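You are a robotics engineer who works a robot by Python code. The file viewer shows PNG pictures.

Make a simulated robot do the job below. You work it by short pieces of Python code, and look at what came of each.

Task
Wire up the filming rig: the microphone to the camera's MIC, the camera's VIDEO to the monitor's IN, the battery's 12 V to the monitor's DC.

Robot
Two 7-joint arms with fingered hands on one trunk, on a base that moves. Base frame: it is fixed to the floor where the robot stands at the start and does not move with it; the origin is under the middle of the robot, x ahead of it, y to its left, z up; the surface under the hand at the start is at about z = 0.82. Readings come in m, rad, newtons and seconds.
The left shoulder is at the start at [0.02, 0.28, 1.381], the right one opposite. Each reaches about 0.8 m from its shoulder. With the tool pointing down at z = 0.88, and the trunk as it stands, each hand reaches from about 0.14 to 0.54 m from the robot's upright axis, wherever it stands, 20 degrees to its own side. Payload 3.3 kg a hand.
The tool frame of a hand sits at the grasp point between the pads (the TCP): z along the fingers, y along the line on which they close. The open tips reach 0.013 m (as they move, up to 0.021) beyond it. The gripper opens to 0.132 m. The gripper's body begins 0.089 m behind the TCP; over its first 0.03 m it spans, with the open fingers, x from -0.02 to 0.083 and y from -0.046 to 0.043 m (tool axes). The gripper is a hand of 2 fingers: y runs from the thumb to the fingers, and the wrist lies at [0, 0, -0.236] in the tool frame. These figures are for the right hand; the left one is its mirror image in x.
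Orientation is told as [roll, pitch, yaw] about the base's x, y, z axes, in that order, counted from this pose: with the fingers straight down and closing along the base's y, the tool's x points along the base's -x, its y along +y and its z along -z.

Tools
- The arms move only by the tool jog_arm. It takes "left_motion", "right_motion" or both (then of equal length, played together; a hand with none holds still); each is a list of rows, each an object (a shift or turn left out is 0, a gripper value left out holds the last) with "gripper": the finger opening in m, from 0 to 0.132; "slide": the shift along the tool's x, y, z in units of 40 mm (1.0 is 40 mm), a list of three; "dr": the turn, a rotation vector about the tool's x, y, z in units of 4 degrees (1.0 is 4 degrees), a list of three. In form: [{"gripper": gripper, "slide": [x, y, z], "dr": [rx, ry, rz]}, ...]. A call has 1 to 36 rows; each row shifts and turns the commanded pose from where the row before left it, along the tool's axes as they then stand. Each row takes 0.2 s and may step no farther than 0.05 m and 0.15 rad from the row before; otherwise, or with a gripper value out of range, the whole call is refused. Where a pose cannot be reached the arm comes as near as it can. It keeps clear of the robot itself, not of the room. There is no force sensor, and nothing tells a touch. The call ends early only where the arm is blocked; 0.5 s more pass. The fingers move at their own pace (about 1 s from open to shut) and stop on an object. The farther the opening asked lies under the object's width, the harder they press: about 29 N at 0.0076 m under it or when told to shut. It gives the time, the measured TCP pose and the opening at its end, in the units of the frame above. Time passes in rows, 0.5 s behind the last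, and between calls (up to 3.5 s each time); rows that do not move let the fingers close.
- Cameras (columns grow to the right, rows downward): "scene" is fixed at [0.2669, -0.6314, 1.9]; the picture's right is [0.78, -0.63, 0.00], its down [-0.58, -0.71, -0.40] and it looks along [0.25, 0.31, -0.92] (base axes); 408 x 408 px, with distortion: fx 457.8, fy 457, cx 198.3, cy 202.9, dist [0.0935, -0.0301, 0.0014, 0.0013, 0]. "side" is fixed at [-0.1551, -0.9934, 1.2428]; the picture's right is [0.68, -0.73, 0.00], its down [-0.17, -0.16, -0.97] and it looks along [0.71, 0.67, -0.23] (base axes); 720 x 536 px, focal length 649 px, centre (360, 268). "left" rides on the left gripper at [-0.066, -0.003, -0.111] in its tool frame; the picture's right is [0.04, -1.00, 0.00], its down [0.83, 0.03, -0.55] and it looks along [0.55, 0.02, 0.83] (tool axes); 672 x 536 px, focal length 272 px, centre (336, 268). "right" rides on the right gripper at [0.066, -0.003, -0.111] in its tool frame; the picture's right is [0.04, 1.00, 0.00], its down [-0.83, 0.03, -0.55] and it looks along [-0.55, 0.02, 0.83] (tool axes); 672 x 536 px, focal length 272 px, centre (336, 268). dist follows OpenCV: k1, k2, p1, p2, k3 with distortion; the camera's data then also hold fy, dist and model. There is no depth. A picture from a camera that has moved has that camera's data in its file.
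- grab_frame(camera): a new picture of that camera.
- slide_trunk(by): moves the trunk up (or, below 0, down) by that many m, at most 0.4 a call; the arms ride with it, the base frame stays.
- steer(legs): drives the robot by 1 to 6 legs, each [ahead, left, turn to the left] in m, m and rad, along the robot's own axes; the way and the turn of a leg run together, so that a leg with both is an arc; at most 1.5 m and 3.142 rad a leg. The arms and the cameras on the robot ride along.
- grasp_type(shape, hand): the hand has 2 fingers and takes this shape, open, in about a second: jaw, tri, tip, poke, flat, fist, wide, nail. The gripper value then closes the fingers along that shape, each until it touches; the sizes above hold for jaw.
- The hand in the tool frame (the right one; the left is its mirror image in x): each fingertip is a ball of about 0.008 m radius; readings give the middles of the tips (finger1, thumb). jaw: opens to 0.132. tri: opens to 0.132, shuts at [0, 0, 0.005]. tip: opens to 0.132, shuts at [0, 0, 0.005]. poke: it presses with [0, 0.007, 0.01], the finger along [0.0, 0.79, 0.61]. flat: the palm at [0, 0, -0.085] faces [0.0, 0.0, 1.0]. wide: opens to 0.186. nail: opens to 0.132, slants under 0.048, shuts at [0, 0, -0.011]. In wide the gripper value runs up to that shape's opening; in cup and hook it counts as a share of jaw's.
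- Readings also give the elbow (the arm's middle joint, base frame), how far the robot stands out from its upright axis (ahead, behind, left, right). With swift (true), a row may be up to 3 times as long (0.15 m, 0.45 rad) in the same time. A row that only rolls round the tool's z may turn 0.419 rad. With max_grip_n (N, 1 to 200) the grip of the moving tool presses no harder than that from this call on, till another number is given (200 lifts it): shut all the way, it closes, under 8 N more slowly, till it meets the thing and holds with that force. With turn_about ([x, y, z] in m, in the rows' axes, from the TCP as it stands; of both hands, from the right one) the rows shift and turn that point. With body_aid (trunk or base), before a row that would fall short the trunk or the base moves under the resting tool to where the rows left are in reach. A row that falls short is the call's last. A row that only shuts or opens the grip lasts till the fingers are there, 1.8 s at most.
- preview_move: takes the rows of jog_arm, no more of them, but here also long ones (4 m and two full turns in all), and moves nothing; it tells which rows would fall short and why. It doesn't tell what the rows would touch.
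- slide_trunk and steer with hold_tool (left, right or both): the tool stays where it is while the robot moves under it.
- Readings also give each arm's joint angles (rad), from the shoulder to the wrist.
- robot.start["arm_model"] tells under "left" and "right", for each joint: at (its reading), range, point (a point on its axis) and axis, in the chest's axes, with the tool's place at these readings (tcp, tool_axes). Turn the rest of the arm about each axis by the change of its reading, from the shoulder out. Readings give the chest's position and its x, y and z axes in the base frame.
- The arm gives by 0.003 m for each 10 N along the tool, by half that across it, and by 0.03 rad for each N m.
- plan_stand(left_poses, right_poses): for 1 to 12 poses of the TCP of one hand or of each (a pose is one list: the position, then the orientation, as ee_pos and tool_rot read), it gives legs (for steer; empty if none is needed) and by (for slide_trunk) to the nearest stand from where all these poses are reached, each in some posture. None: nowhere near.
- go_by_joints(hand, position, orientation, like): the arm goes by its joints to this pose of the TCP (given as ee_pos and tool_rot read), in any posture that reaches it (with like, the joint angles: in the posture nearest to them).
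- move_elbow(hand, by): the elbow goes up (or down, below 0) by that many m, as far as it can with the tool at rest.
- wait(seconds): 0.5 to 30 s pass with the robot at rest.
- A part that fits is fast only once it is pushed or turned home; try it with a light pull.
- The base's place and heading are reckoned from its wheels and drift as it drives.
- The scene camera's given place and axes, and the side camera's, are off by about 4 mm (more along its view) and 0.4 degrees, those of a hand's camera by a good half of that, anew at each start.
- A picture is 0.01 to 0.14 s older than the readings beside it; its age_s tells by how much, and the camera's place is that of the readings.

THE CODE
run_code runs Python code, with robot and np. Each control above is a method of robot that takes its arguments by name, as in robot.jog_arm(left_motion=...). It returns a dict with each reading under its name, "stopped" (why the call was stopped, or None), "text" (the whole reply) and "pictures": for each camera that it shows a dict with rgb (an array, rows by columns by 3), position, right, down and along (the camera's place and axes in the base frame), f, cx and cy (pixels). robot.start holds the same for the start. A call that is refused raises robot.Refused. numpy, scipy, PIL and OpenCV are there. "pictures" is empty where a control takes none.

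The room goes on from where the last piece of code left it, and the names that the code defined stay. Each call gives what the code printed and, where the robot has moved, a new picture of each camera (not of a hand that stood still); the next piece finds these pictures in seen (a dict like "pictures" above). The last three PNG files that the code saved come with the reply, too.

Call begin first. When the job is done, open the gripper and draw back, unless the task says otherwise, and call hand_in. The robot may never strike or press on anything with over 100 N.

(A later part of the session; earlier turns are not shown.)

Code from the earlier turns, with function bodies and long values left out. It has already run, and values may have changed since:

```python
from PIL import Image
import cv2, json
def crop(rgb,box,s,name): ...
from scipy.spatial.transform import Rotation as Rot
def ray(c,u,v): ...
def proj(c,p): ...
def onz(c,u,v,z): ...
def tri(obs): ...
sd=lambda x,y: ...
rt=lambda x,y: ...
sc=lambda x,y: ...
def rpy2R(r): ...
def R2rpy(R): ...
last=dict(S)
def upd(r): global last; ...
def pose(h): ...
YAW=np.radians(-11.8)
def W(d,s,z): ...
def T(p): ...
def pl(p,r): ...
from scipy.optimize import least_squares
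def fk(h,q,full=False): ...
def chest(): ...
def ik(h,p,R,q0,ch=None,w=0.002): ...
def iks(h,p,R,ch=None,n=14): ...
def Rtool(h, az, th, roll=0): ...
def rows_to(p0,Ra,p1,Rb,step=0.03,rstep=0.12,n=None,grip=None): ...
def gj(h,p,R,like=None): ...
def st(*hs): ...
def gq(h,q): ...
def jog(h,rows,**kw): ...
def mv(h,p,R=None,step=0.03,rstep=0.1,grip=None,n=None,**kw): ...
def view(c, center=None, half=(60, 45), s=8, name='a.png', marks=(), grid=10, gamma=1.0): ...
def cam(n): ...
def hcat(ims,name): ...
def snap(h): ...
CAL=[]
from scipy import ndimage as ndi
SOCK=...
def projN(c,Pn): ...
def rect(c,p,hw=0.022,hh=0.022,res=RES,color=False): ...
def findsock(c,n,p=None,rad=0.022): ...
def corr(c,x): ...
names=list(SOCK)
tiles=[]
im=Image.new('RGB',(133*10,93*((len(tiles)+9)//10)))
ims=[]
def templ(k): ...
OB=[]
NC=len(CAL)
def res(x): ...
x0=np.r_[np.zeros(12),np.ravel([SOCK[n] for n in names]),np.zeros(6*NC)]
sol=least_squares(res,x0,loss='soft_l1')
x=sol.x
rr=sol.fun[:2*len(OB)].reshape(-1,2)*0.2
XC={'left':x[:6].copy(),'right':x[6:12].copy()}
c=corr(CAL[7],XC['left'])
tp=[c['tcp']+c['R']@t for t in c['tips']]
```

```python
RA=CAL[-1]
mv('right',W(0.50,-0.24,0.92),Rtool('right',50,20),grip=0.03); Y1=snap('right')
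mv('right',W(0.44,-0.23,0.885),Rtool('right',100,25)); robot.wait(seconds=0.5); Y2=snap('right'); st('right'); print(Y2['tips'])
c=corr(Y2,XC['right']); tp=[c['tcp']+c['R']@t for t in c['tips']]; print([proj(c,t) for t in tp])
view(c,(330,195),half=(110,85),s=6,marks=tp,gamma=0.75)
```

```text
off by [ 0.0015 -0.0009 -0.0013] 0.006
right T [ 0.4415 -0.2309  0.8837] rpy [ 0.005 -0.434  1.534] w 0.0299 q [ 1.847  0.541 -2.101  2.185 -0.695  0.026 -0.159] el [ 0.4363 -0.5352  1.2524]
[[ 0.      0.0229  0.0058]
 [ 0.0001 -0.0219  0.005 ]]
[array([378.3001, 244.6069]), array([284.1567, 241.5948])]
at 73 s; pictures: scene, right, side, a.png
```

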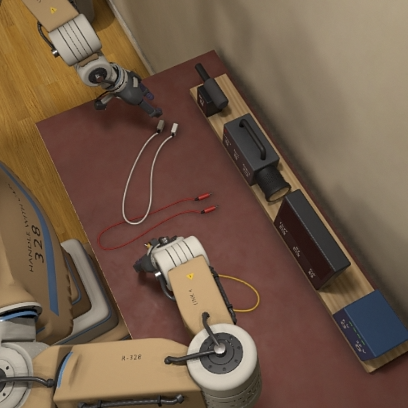

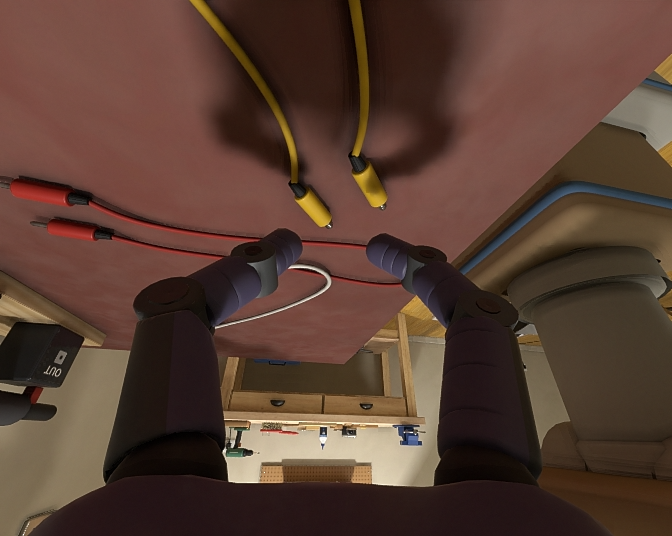

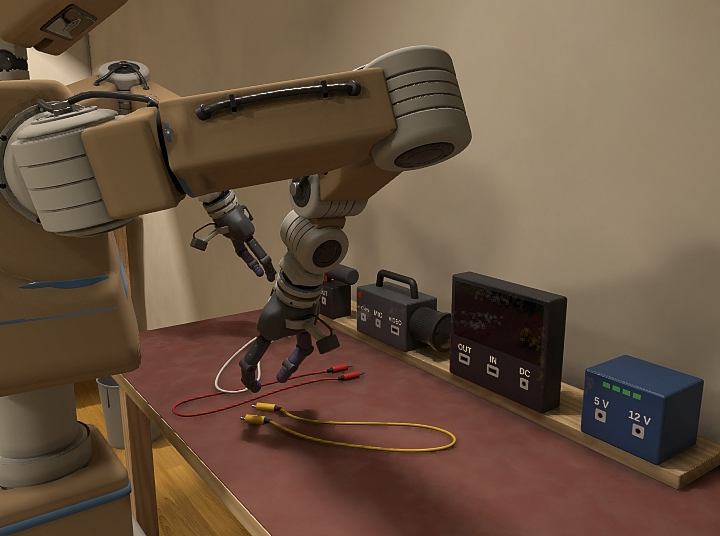

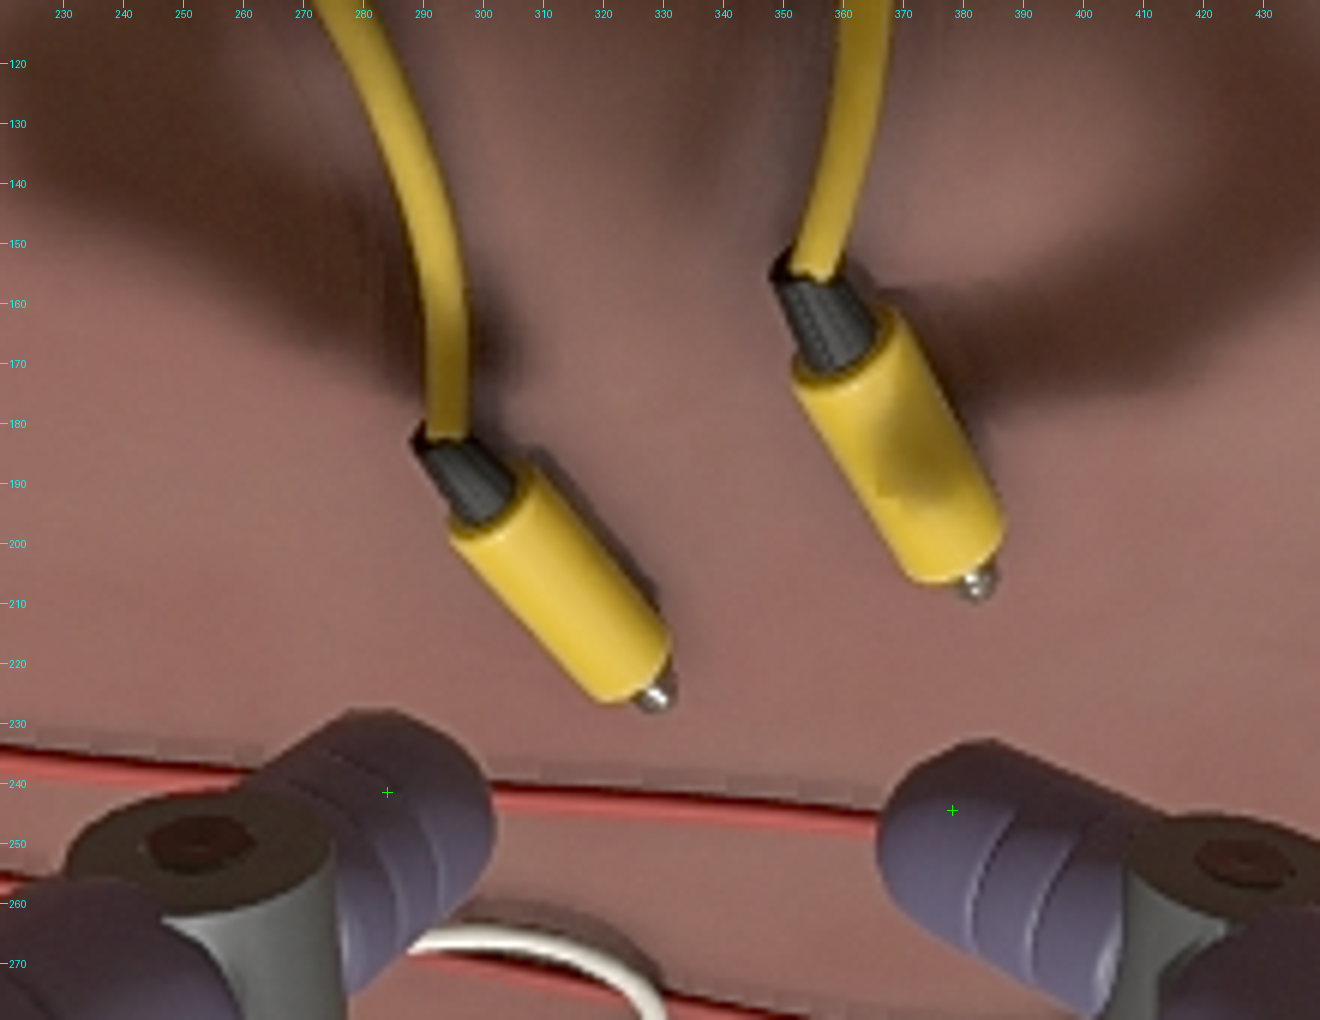

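```python
def res2(x):
    a=corr(CAL[7],x[:6]); b=corr(Y2,x[6:12]); m=np.array([0,0,0.005])
    zs=x[14:39:3]
    return np.r_[res(x),(proj(a,a['tcp']+a['R']@m)-[336.7,249.3])/0.6,(proj(b,b['tcp']+b['R']@m)-[333.7,247.8])/0.6]
sol=least_squares(res2,x,loss='soft_l1'); x=sol.x; XB=x.copy()
XC={'left':x[:6].copy(),'right':x[6:12].copy()}; print(XC)
for j,n in enumerate(names): SOCK[n]=x[12+3*j:15+3*j].copy(); print(n,T(SOCK[n]))
def C(c): return corr(c,XC[c['hand']]) if c.get('hand') in XC else c
def shot(h): return C(snap(h))
def colmap(c,col):
    a=cv2.GaussianBlur(np.asarray(c['rgb']).astype(np.float32),(0,0),0.6); r,g,b=a[...,0],a[...,1],a[...,2]; s=r+g+b+12
    if col=='y': return (g-b)/s-0.11
    if col=='r': return (r-g)/s-0.30
    if col=='w': return np.minimum(0.10-(r-g)/s*1.3,(g-62)/400)
def outline(c,col,seed,rad=60):
    m=colmap(c,col); up=4
    u0=int(max(0,seed[0]-rad));v0=int(max(0,seed[1]-rad)); sub=m[v0:int(seed[1]+rad),u0:int(seed[0]+rad)]
    big=(cv2.resize(sub,None,fx=up,fy=up,interpolation=cv2.INTER_LINEAR)>0)
    big=ndi.binary_opening(big,iterations=2)
    lab,n=ndi.label(big); yy,xx=np.nonzero(lab)
    k=np.argmin((xx-(seed[0]-u0)*up)**2+(yy-(seed[1]-v0)*up)**2); comp=(lab==lab[yy[k],xx[k]]).astype(np.uint8)
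    ct=max(cv2.findContours(comp,cv2.RETR_EXTERNAL,cv2.CHAIN_APPROX_NONE)[0],key=len)[::4,0].astype(float)
    return (ct+0.5)/up-0.5+[u0,v0]
def hull(c,pts):
    uv=projN(c,pts); idx=cv2.convexHull(uv.astype(np.float32),returnPoints=False,clockwise=False).ravel(); return uv[idx]
def sdf(H,q):
    e=np.roll(H,-1,0)-H; n=np.stack([e[:,1],-e[:,0]],1); n/=np.linalg.norm(n,axis=1)[:,None]+1e-9
    if ((H.mean(0)-H[0])@n[0])>0: n=-n
    return (((q[:,None]-H[None])*n[None]).sum(2)).max(1)
def axes(az,pit,roll=0):
    return Rot.from_euler('z',YAW+az).as_matrix()@Rot.from_euler('y',-pit).as_matrix()@Rot.from_euler('x',roll).as_matrix()
def cyl(p,A,x0,x1,r,ch=0.0007):
    a=np.linspace(0,2*np.pi,24,endpoint=False); o=[]
    for xx,rr in((x0,r-ch),(x0+ch,r),(x1-ch,r),(x1,r-ch)): o.append(np.stack([np.full(24,xx),rr*np.cos(a),rr*np.sin(a)],1))
    return p+np.concatenate(o)@A.T
def fitfree(cs,col,p0,az0,L=0.03,r=0.006):
    ol=[outline(c,col,proj(c,p0)) for c in cs]
    f=lambda x:np.concatenate([sdf(hull(c,cyl(x[:3],axes(x[3],0),-x[4]/2,x[4]/2,x[5])),o) for c,o in zip(cs,ol)])
    s=least_squares(f,np.r_[p0,az0,L,r],loss='soft_l1',f_scale=1.,x_scale=[.001]*3+[.03,.001,.001],diff_step=1e-4)
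    s=least_squares(f,s.x,loss='cauchy',f_scale=.5,x_scale=[.001]*3+[.03,.001,.001],diff_step=1e-4)
    x=s.x; print(T(x[:3]),'az',np.degrees(x[3]).round(1),'L,r',x[4:],'med',np.median(abs(s.fun)).round(2)); return x
cs=[C(Y1),C(Y2)]
fy1=fitfree(cs,'y',onz(cs[1],313,207,0.827),np.radians(130)); fy2=fitfree(cs,'y',onz(cs[1],370,185,0.827),np.radians(130))
cs=[C(CAL[i]) for i in (0,1,2,4,13,14)]
fr1=fitfree(cs,'r',W(0.624,-0.133,0.826),0); fr2=fitfree(cs,'r',W(0.62,-0.173,0.826),0)
```

```text
{'left': array([ 0.0007,  0.0006, -0.0009,  0.0015,  0.0031,  0.0035]), 'right': array([-0.0018, -0.0006,  0.002 , -0.    ,  0.0004, -0.0015])}
micout [0.7331 0.0947 0.8759]
phones [ 0.7337 -0.046   0.8757]
mic [ 0.7341 -0.0922  0.8755]
video [ 0.7345 -0.1424  0.8753]
OUT [ 0.7357 -0.3168  0.8748]
IN [ 0.7355 -0.377   0.8749]
DC [ 0.7351 -0.437   0.8751]
v5 [ 0.7336 -0.5591  0.876 ]
v12 [ 0.7349 -0.6109  0.8755]
[ 0.4486 -0.2013  0.8296] az 130.9 L,r [0.0272 0.0065] med 0.23
[ 0.4185 -0.227   0.8293] az 130.2 L,r [0.0274 0.0063] med 0.54
[ 0.621  -0.1343  0.8256] az -4.5 L,r [0.0274 0.0061] med 0.84
[ 0.6176 -0.1736  0.8254] az -4.7 L,r [0.0276 0.0061] med 0.67
at 73 s; pictures: none, as the robot has not moved
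```

```python
DIM={'y':(0.028,0.0065),'r':(0.028,0.006)}
ZT=0.820
def fitflat(c,col,p0,az0):
    L,r=DIM[col]; o=outline(c,col,proj(c,p0)); z=ZT+r
    f=lambda x:sdf(hull(c,cyl(np.r_[x[:2],z],axes(x[2],0),-L/2,L/2,r)),o)
    s=least_squares(f,np.r_[p0[:2],az0],loss='soft_l1',x_scale=[.001,.001,.03],diff_step=1e-4)
    s=least_squares(f,s.x,loss='cauchy',f_scale=.6,x_scale=[.001,.001,.03],diff_step=1e-4)
    p=np.r_[s.x[:2],z]; print('flat',T(p),'az',np.degrees(s.x[2]).round(1),'med',np.median(abs(s.fun)).round(2)); return p,s.x[2]
def settle(h,p,R,tol=0.0008,n=3,**kw):
    for i in range(n):
        p1,R1=pose(h)
        if np.linalg.norm(p1-p)<tol and np.linalg.norm(Rot.from_matrix(R1@R.T).as_rotvec())<0.006: break
        jog(h,rows_to(p1,R1,p,R),**kw)
def gpose(h,p,az,th,back=0.002,side=0,zb=0.8285):
    A=axes(az,0); R=Rtool(h,np.degrees(az),th); b=p-back*A[:,0]+side*A[:,1]; b[2]=zb
    return b-0.005*R[:,2],R
def grip(h,w,**kw):
    r=jog(h,[{'gripper':w},{'gripper':w}],**kw); print('width',last[h+'_gripper_width'],np.array(last[h+'_fingertips']).ravel()); return r
p,az=fitflat(C(Y2),'y',fy1[:3],fy1[3])
g,R=gpose('right',p,az,25,side=-0.001)
mv('right',g+[0,0,0.025],R,grip=0.024); c=shot('right')
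p,az=fitflat(c,'y',p,az); g,R=gpose('right',p,az,25,side=-0.001)
mv('right',g+[0,0,0.006],R,step=0.01); settle('right',g+[0,0,0.006],R)
mv('right',g,R,step=0.003); st('right'); print(T(g))
c=shot('right'); view(c,(334,240),half=(90,60),s=6,gamma=0.75)
```

```text
flat [ 0.4486 -0.1982  0.8265] az 130.3 med 0.3
  off by [-0.0024  0.0024  0.002 ] 0.005
flat [ 0.4495 -0.1964  0.8265] az 131.8 med 0.6
right T [ 0.4525 -0.1972  0.8337] rpy [-0.004 -0.437  2.091] w 0.0242 q [ 1.761  0.257 -2.182  1.782 -0.66   0.342 -0.733] el [ 0.4631 -0.4599  1.225 ]
[ 0.453  -0.1988  0.833 ]
at 78 s; pictures: scene, right, side, a.png
```

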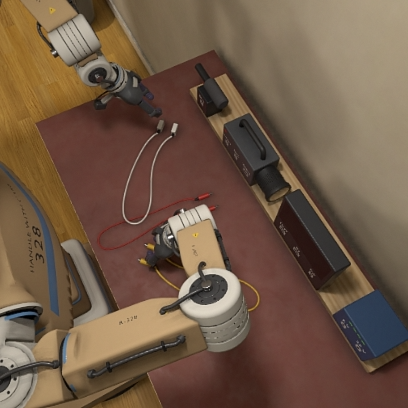

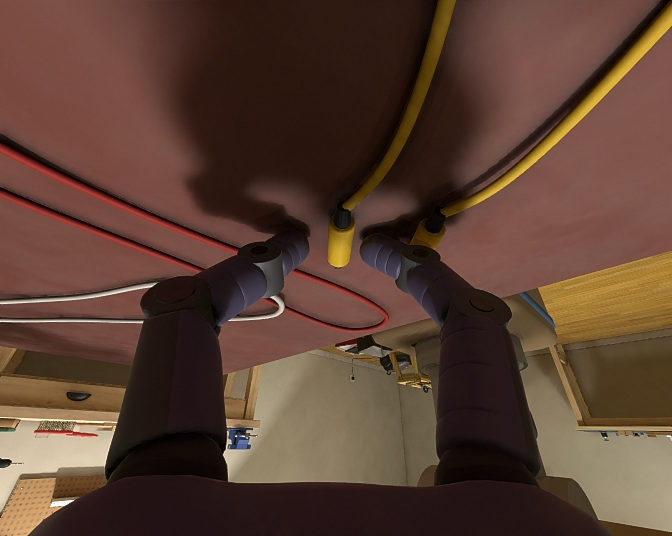

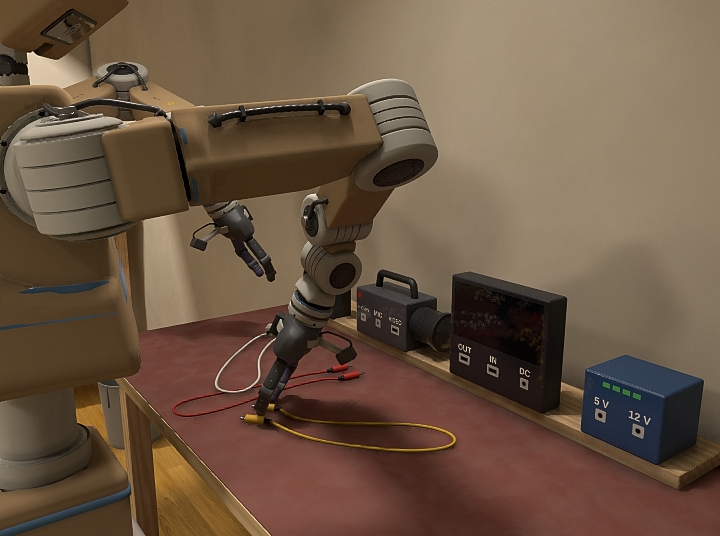

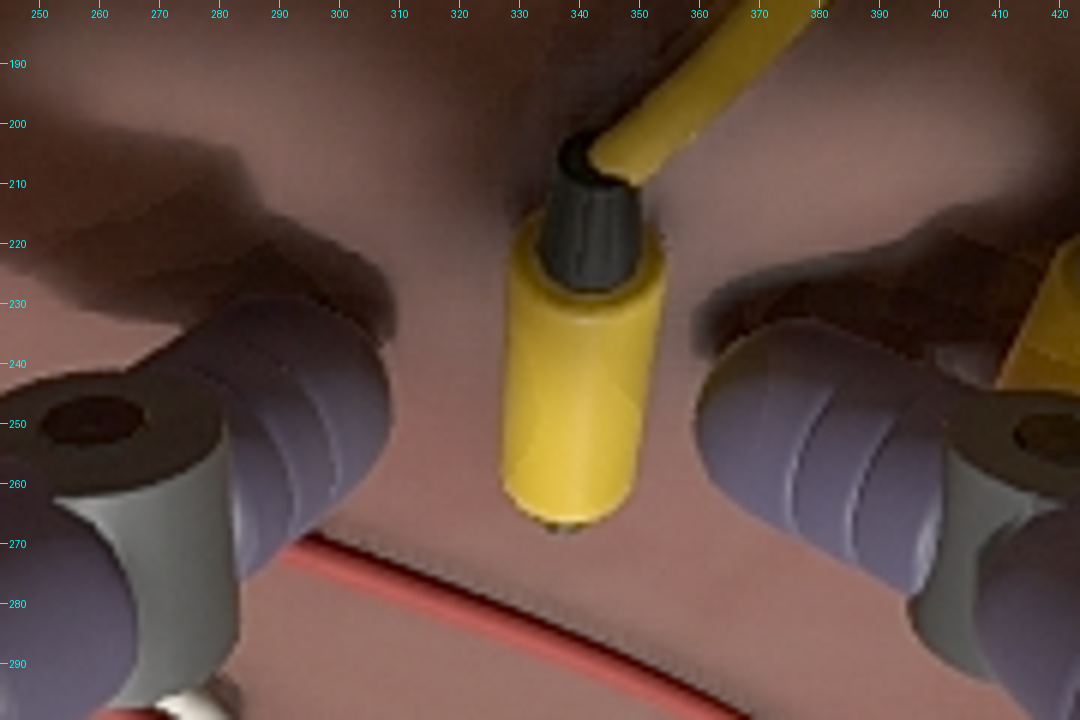

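```python
def rel(h,dw,n=1,**kw):
    p,R=pose(h); return jog(h,[{'slide':[float(x) for x in R.T@np.array(dw)/n/0.04]}]*n,**kw)
p,R=pose('right')
rel('right',R[:,1]*0.002+[0,0,-0.001]); st('right'); print(last['right_fingertips'])
grip('right',0.0,max_grip_n=20); st('right'); a=shot('right')
rel('right',[0,0,0.05],n=6); st('right'); print(last['right_fingertips']); b=shot('right'); s=cam('side')
hcat([view(a,(334,240),half=(50,55),s=5,gamma=0.75,name=None),view(b,(334,240),half=(50,55),s=5,gamma=0.75,name=None),view(s,pose('right')[0],half=(35,35),s=8,name=None,gamma=0.75)],'a.png')
```

```text
right T [ 0.4514 -0.1991  0.8346] rpy [-0.01  -0.437  2.092] w 0.0249 q [ 1.761  0.262 -2.182  1.789 -0.658  0.335 -0.733] el [ 0.4652 -0.4604  1.2235]
[[0.0001, 0.02, 0.0048], [-0.0001, -0.0205, 0.005]]
width 0.009 [-0.0004  0.014   0.0046  0.     -0.0135  0.005 ]
right T [ 0.453  -0.1972  0.8357] rpy [-0.013 -0.436  2.093] w 0.009 q [ 1.763  0.262 -2.18   1.787 -0.658  0.335 -0.735] el [ 0.4652 -0.4604  1.2235]
right T [ 0.4514 -0.1977  0.8815] rpy [-0.008 -0.435  2.088] w 0.0 q [ 1.868  0.297 -2.115  1.864 -0.716  0.398 -0.667] el [ 0.4567 -0.4686  1.2554]
[[0.0003, 0.0056, 0.0047], [-0.001, -0.0042, 0.0035]]
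at 81 s; pictures: scene, right, side, a.png
```

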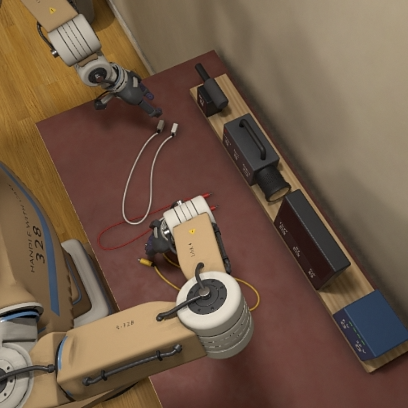

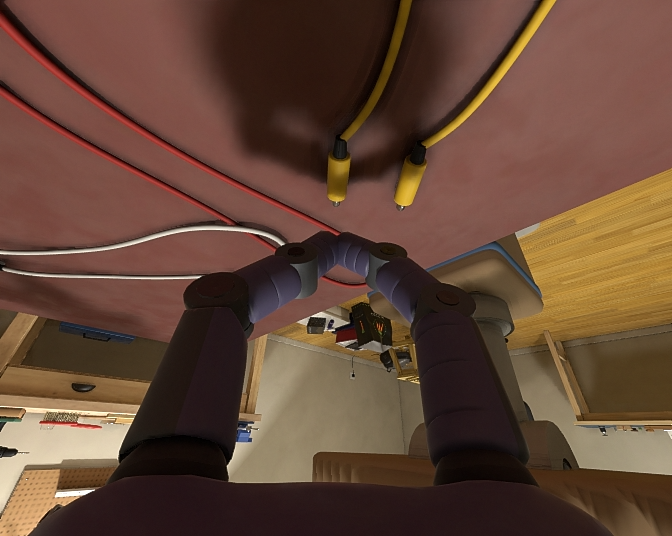

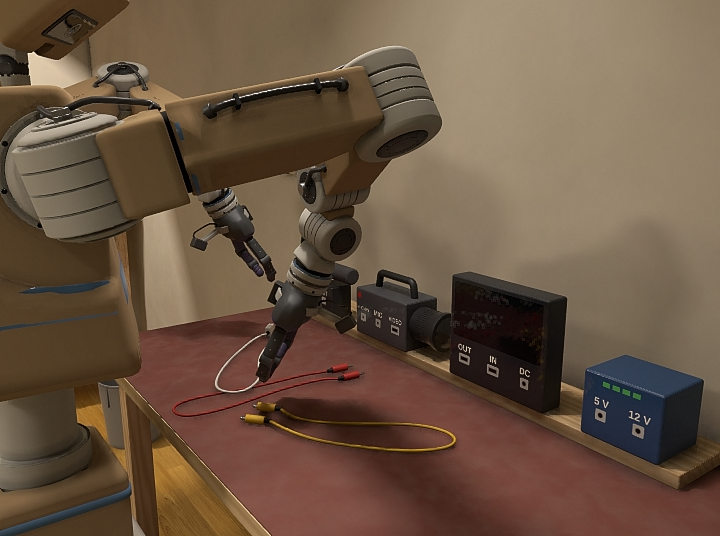

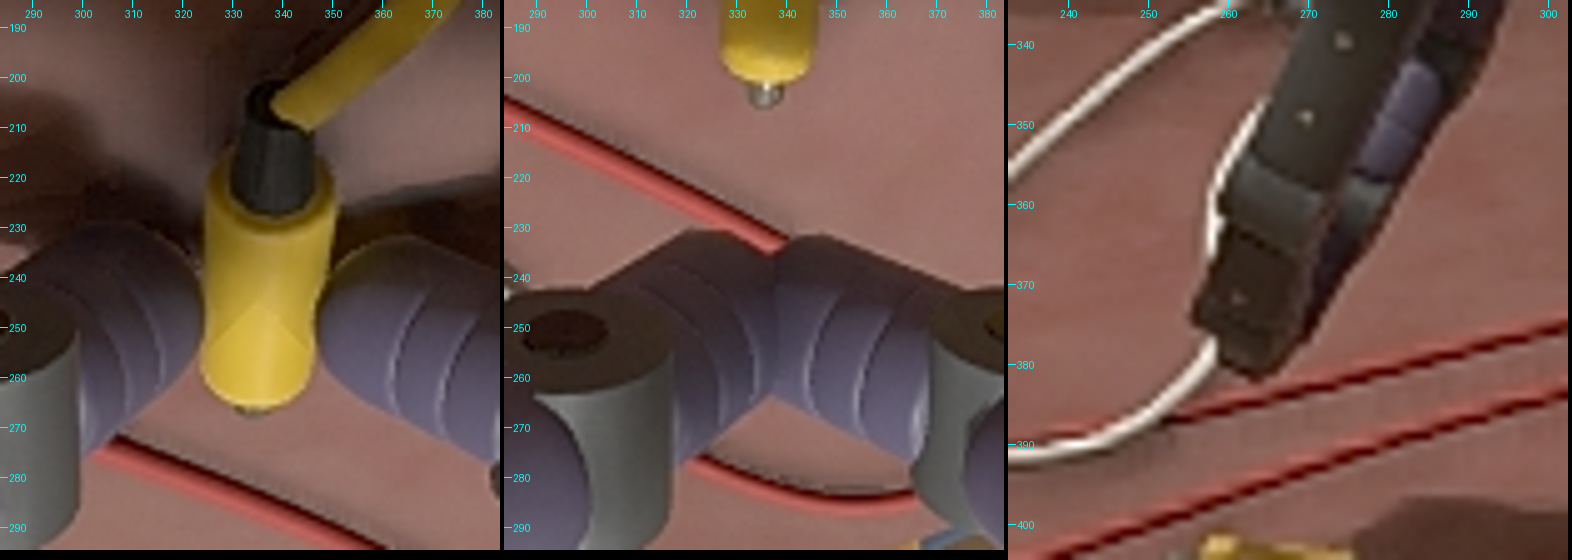

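```python
mv('right',W(0.50,-0.17,0.93),Rtool('right',90,0),grip=0.03)
r=upd(robot.grasp_type(shape='nail',hand='right')); print(last['right_gripper_width'],last['right_fingertips'])
mv('left',W(0.50,-0.07,0.93),Rtool('left',-90,45),grip=0.132); st()
ims=[];ims2=[]
for w in (0.045,0.023,0.012):
    grip('right',w,max_grip_n=5); c=shot('left'); p,R=pose('right')
    ims.append(view(c,p+[0,0,0.02],half=(75,40),s=7,gamma=0.6,name=None,marks=[p]+[p+R@np.array(t) for t in last['right_fingertips']]).rotate(180))
c=shot('right'); view(c,(334,262),half=(70,40),s=8,gamma=0.6,name='b.png')
def vcat(ims,name):
    im=Image.new('RGB',(max(i.width for i in ims),sum(i.height for i in ims)+4*len(ims))); y=0
    for i in ims: im.paste(i,(0,y)); y+=i.height+4
    im.save(name)
vcat(ims,'a.png')
```

```text
off by [-0.0003 -0.0025 -0.0023] 0.008
0.1315 [[0.0004, 0.0732, 0.0065], [-0.0005, -0.0745, 0.0048]]
  off by [0.0009 0.0016 0.0014] 0.005
left T [ 0.5009 -0.0684  0.9314] rpy [0.003 0.785 1.363] w 0.1304 q [ 1.73   0.693 -1.962  2.026 -0.49   0.162 -0.229] el [0.4078 0.3201 1.2139]
right T [ 0.4995 -0.1709  0.9294] rpy [0.007 0.004 1.367] w 0.1314 q [ 2.044 -0.075 -1.988  1.674 -1.079  0.401  0.192] el [ 0.4442 -0.3583  1.3065]
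width 0.0467 [ 0.      0.0307 -0.0106  0.0001 -0.0317 -0.0108]
width 0.0227 [-0.0001  0.0177 -0.012  -0.0008 -0.0207 -0.0117]
width 0.0117 [ 0.0003  0.013  -0.0114  0.0001 -0.0134 -0.0112]
at 94 s; pictures: scene, right, left, side, b.png, a.png
```

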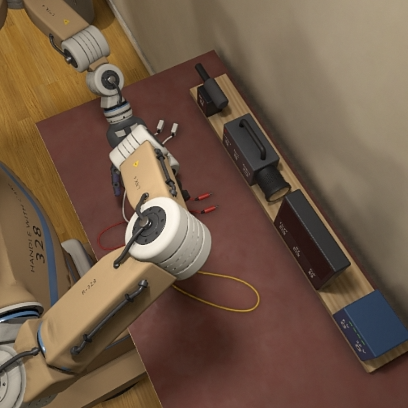

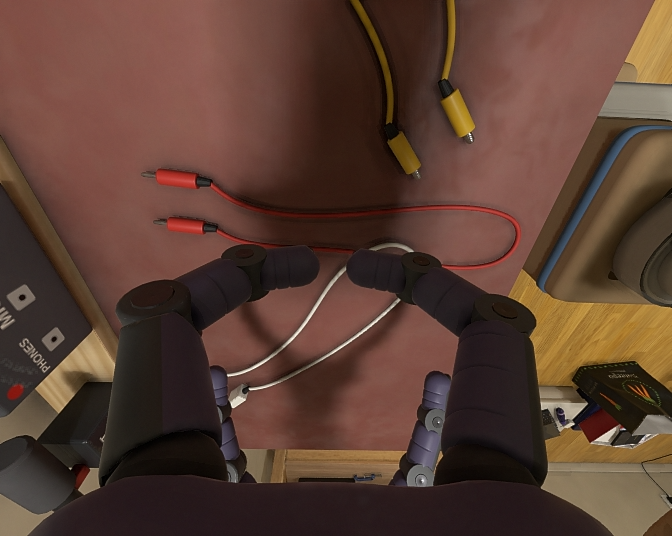

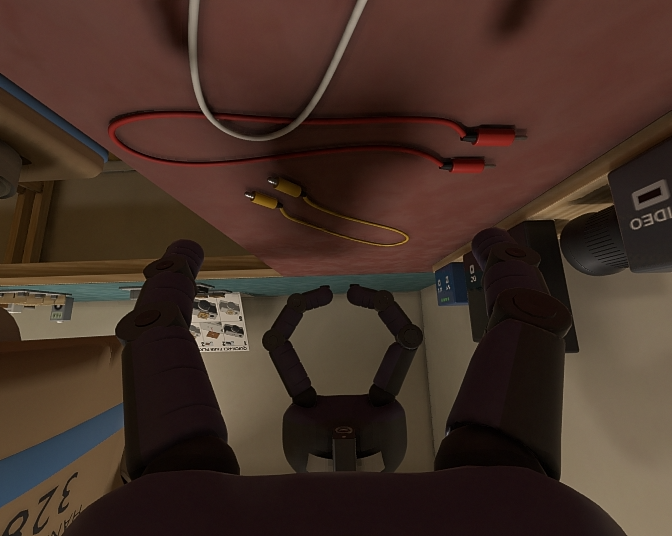

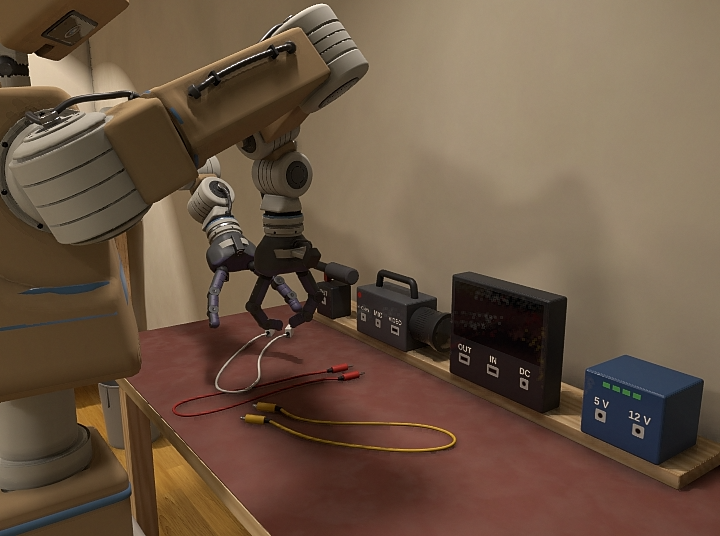

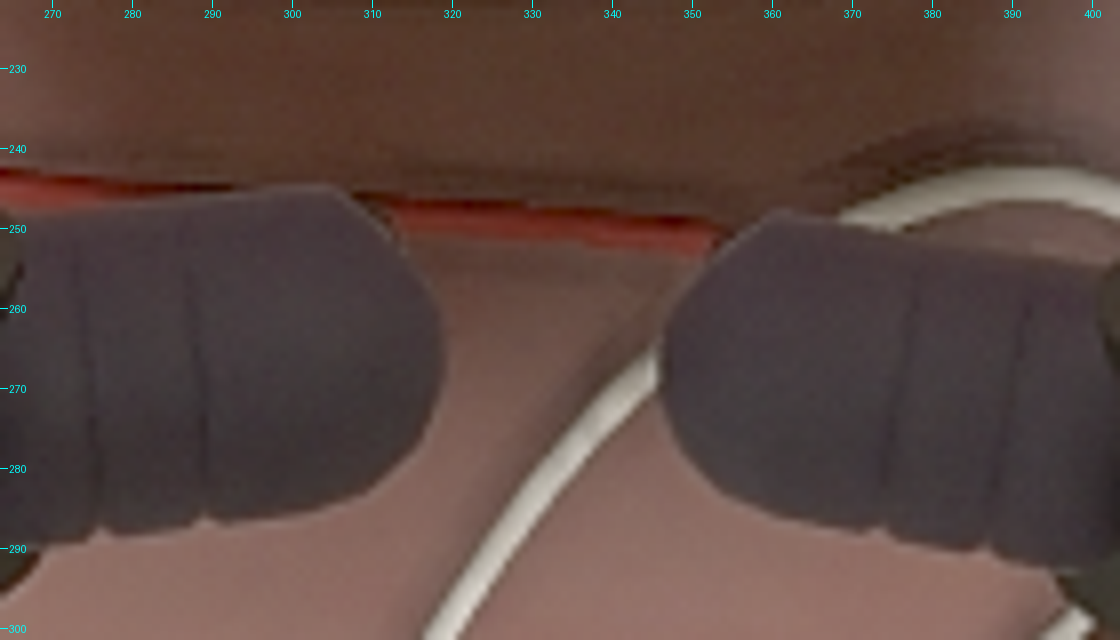

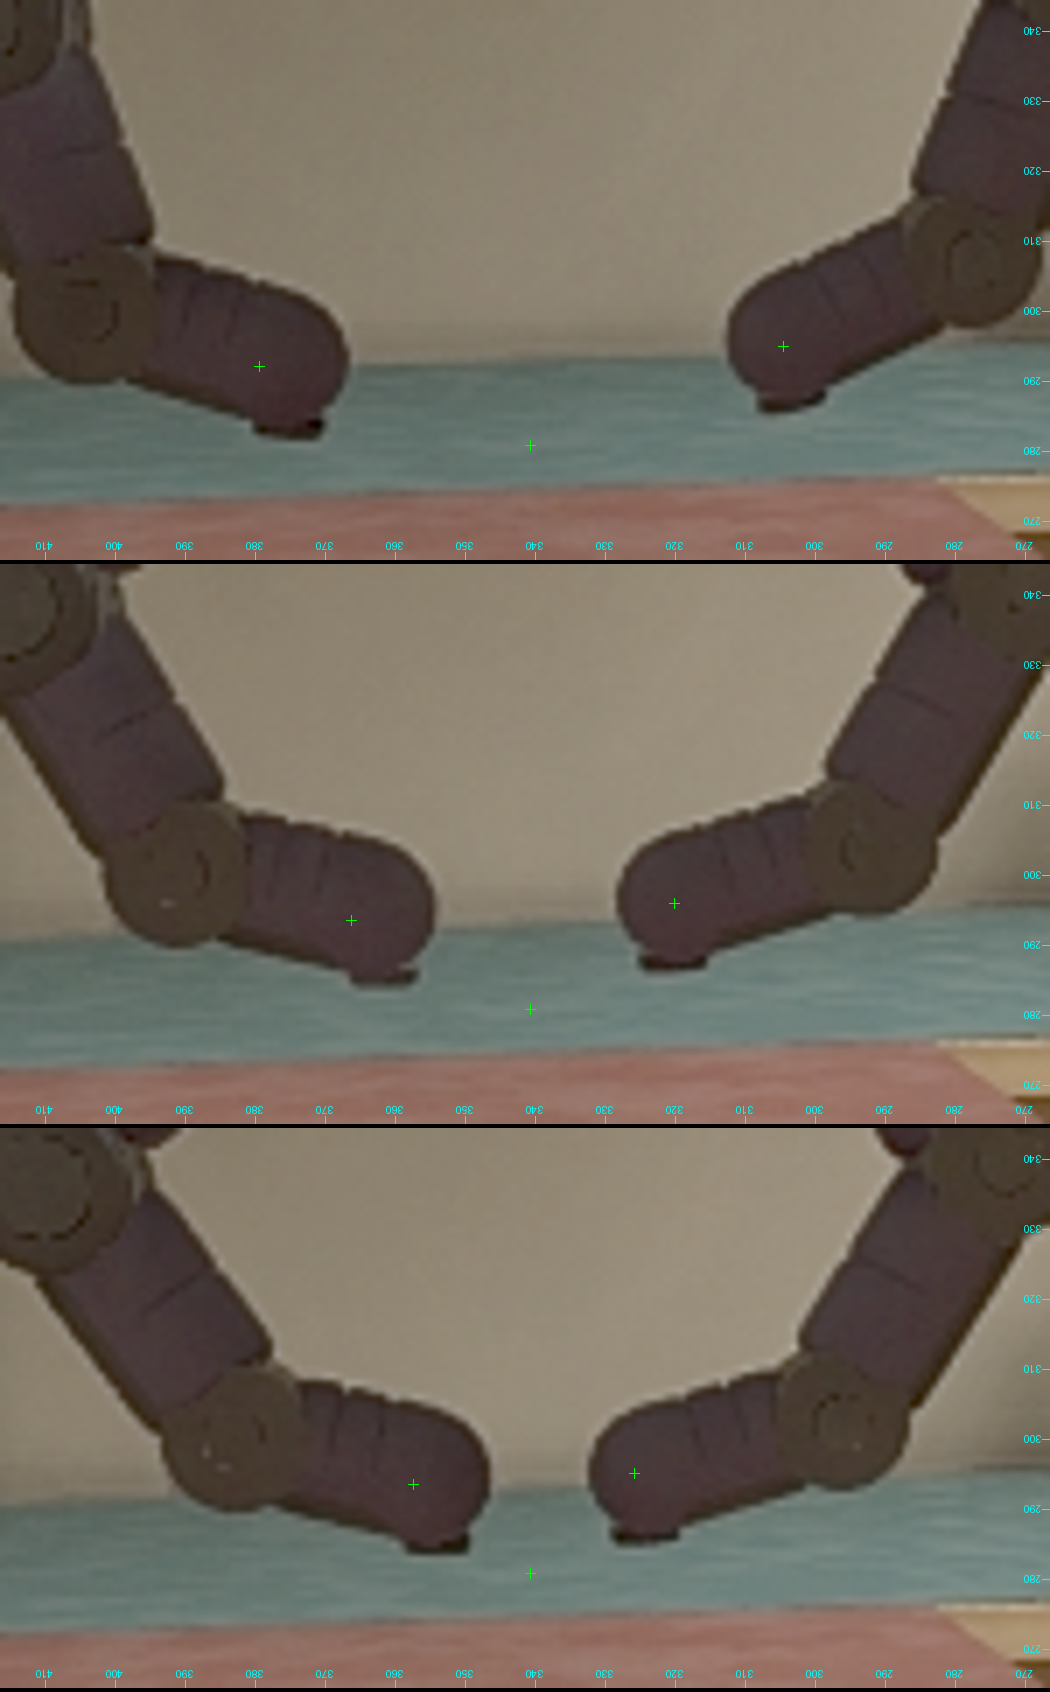

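```python
EST={h:pose(h) for h in('left','right')}
def jog(h,rows,free=True,**kw):
    r=upd(robot.jog_arm(**{h+'_motion':rows},**kw))
    p,R=EST[h]
    for w in rows:
        p=p+R@np.array(w.get('slide',[0,0,0]))*0.04; R=R@Rot.from_rotvec(np.array(w.get('dr',[0,0,0]))*np.radians(4)).as_matrix()
    pm,Rm=pose(h); dv=Rot.from_matrix(Rm@R.T).as_rotvec()
    if r.get('stopped'): print('STOPPED:',r['stopped']); p,R=pm,Rm
    elif free:
        k=1.0 if (np.linalg.norm(pm-p)>0.005 or np.linalg.norm(dv)>0.03) else 0.35
        if k==1.0: print('  big error',T(pm-p),dv)
        p=p+k*(pm-p); R=Rot.from_rotvec(k*dv).as_matrix()@R
    EST[h]=(p,R); return r
def mv(h,p,R=None,step=0.03,rstep=0.1,grip=None,n=None,**kw):
    p0,Ra=EST[h]
    if R is None: R=Ra
    rows=rows_to(p0,Ra,np.array(p),R,step,rstep,n,grip)
    for i in range(0,len(rows),36):
        r=jog(h,rows[i:i+36],**kw)
        if r.get('stopped'): break
    return r
def rel(h,dw,n=1,**kw):
    p,R=EST[h]; return jog(h,[{'slide':[float(x) for x in R.T@np.array(dw)/n/0.04]}]*n,**kw)
def err(h): return T(pose(h)[0]-EST[h][0])
def grip(h,w,**kw):
    r=jog(h,[{'gripper':w},{'gripper':w}],free=False,**kw); print('width',last[h+'_gripper_width'],np.array(last[h+'_fingertips']).ravel()); return r
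mv('left',W(0.50,0.02,0.92),Rtool('left',-90,40))
r=upd(robot.grasp_type(shape='jaw',hand='right'))
g,R=gpose('right',W(0.4495,-0.1964,0.8265),np.radians(131),10)
mv('right',g+[0,0,0.03],R,grip=0.024); c=shot('right')
p,az=fitflat(c,'y',W(0.4495,-0.1964,0.8265),np.radians(131)); g,R=gpose('right',p,az,10,back=0,side=-0.0005,zb=0.8295)
mv('right',g+[0,0,0.008],R,step=0.01); mv('right',g+[0,0,0.005],R)
mv('left',W(0.46,-0.10,0.87),Rtool('left',-90,35))
for i in range(7):
    rel('right',[0,0,-0.001],free=False); print(round(EST['right'][0][2],4),err('right'),np.array(last['right_fingertips']).ravel())
a=shot('right'); b=shot('left')
hcat([view(a,(334,240),half=(50,55),s=5,gamma=0.75,name=None),view(b,p,half=(70,45),s=6,gamma=0.6,name=None).rotate(180)],'a.png')
```

```text
flat [ 0.4527 -0.217   0.8265] az 92.1 med 6.03
0.8382 [ 0.0009  0.0002 -0.0006] [ 0.0003  0.0203  0.0051 -0.0007 -0.0206  0.0048]
0.8372 [ 0.0007 -0.0009 -0.0014] [ 0.0003  0.0203  0.0051 -0.0007 -0.0206  0.0048]
0.8362 [ 0.0018  0.0001 -0.0015] [ 0.0003  0.0203  0.0051 -0.0007 -0.0206  0.0048]
0.8352 [ 0.0016  0.0002 -0.0005] [ 0.0003  0.0203  0.0051 -0.0007 -0.0206  0.0048]
0.8342 [ 0.0003 -0.0008  0.0006] [ 0.0003  0.0203  0.0051 -0.0007 -0.0206  0.0048]
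0.8332 [ 0.0003 -0.0008  0.0015] [ 0.0003  0.0203  0.0051 -0.0001 -0.021   0.0041]
0.8322 [ 0.0002 -0.0008  0.0024] [ 0.0003  0.0203  0.0051 -0.0001 -0.021   0.0041]
at 105 s; pictures: scene, right, left, side, a.png
```

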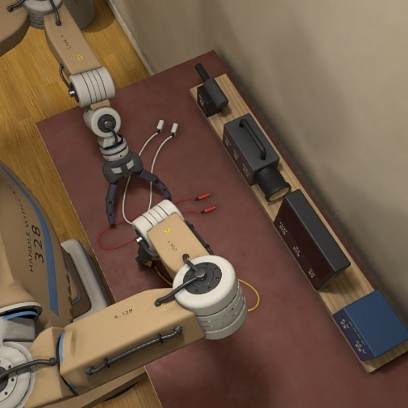

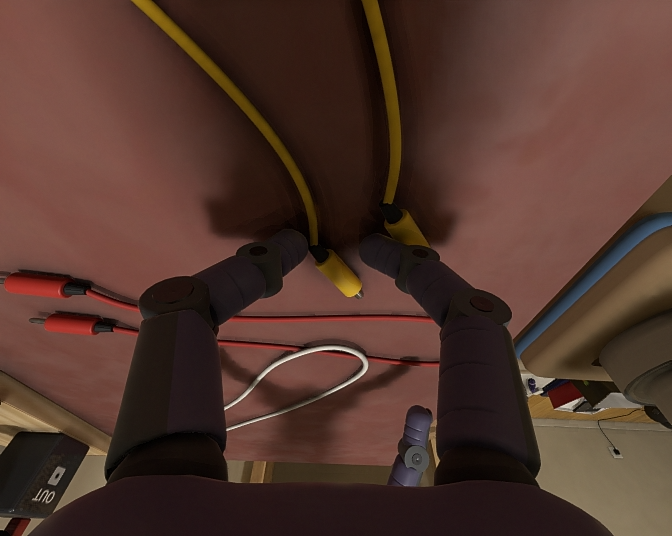

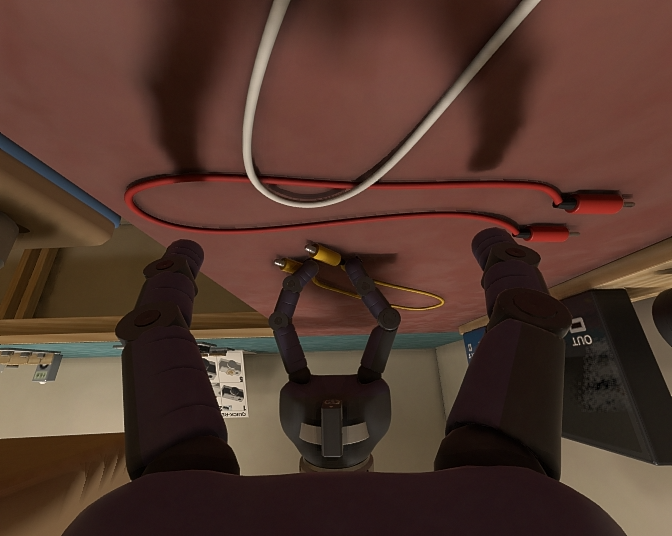

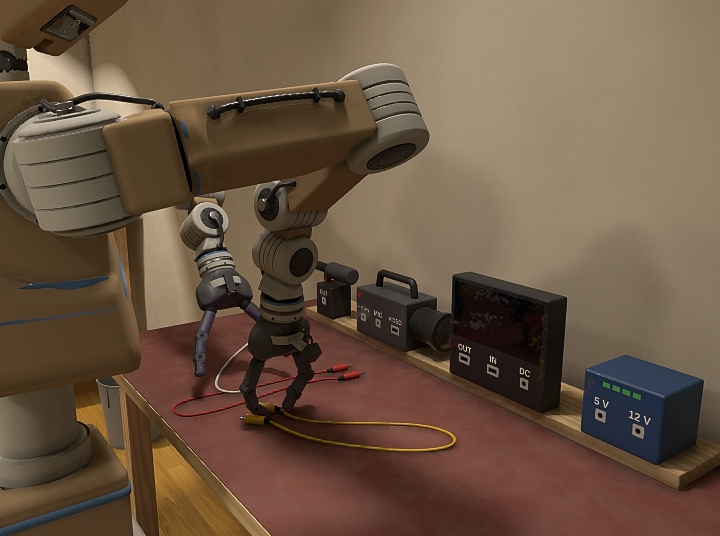

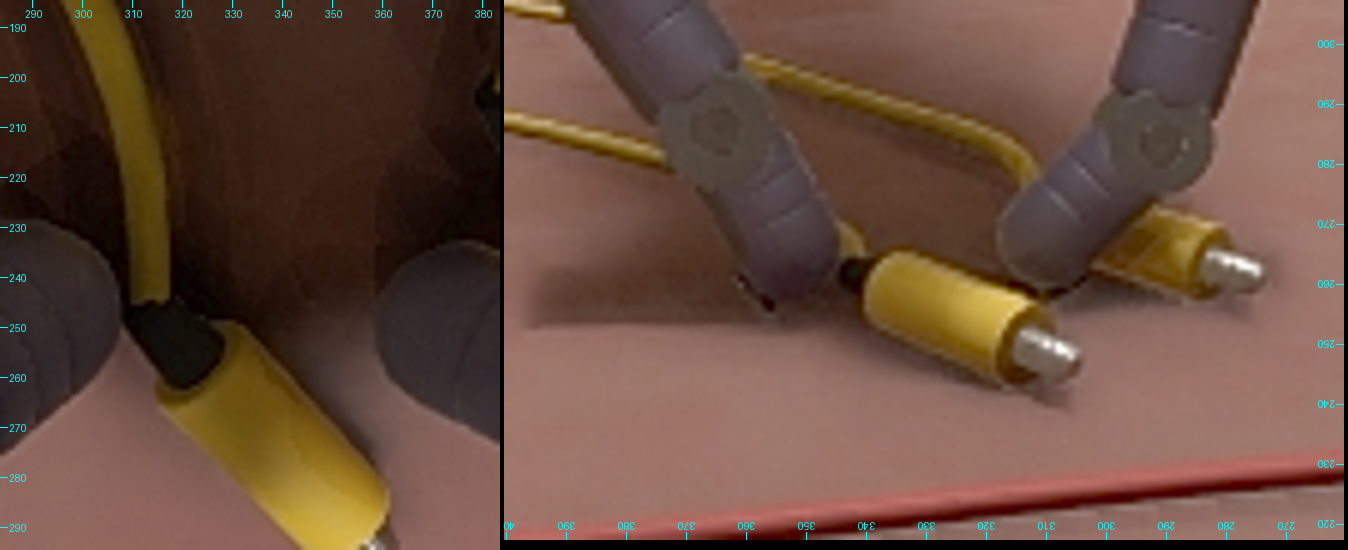

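```python
def colmap(c,col):
    a=cv2.GaussianBlur(np.asarray(c['rgb']).astype(np.float32),(0,0),0.6); r,g,b=a[...,0],a[...,1],a[...,2]; s=r+g+b+12
    if col=='y': return (g-b)/s-0.16
    if col=='r': return (r-g)/s-0.33
    if col=='w': return np.minimum(0.10-(r-g)/s*1.3,(g-62)/400)
def fitflat(c,col,p0,az0,tol=0.008):
    L,r=DIM[col]; o=outline(c,col,proj(c,p0)); z=ZT+r
    f=lambda x:sdf(hull(c,cyl(np.r_[x[:2],z],axes(x[2],0),-L/2,L/2,r)),o)
    s=least_squares(f,np.r_[p0[:2],az0],loss='soft_l1',x_scale=[.001,.001,.03],diff_step=1e-4)
    s=least_squares(f,s.x,loss='cauchy',f_scale=.6,x_scale=[.001,.001,.03],diff_step=1e-4)
    p=np.r_[s.x[:2],z]; m=np.median(abs(s.fun)); print('flat',T(p),'az',np.degrees(s.x[2]).round(1),'med',m.round(2))
    assert m<1.3 and np.linalg.norm(p-p0)<tol,'bad fit'
    return p,s.x[2]
p,az=fitflat(a,'y',W(0.4495,-0.1964,0.8265),np.radians(131))
rel('right',[0,0,0.03],n=2)
g,R=gpose('right',p,az,10,back=0,side=-0.0005,zb=0.8295)
mv('right',g+[0,0,0.028],R); c=shot('right')
p,az=fitflat(c,'y',p,az); g,R=gpose('right',p,az,10,back=0,side=-0.0005,zb=0.8295)
mv('right',g+[0,0,0.006],R,step=0.01); mv('right',g+[0,0,-0.0005],R,step=0.003,free=False); print(err('right'))
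def duo(h,o,pt=None,s=6):
    a=shot(h); b=shot(o); pt=pose(h)[0] if pt is None else pt
    return [view(a,(334,250),half=(50,45),s=5,gamma=0.7,name=None),view(b,pt,half=(55,37),s=s,gamma=0.6,name=None).rotate(180)]
def grid(rows,name='a.png'):
    Wd=max(sum(i.width+4 for i in r) for r in rows); H=sum(max(i.height for i in r)+4 for r in rows); im=Image.new('RGB',(Wd,H)); y=0
    for r in rows:
        x=0
        for i in r: im.paste(i,(x,y)); x+=i.width+4
        y+=max(i.height for i in r)+4
    im.save(name)
r1=duo('right','left')
grip('right',0.0,max_grip_n=5); print(err('right')); r2=duo('right','left')
rel('right',[0,0,0.032],n=4); print(last['right_gripper_width']); r3=duo('right','left')
grid([r1,r2,r3])
```

```text
flat [ 0.4501 -0.1962  0.8265] az 126.7 med 0.61
flat [ 0.4519 -0.1982  0.8265] az 128.0 med 0.52
[-0.0006 -0.0003  0.0019]
width 0.0064 [-0.0002  0.0107  0.005  -0.0002 -0.0117  0.0048]
[-0.0002 -0.0005  0.0017]
0.0001
at 112 s; pictures: scene, right, side, a.png
```

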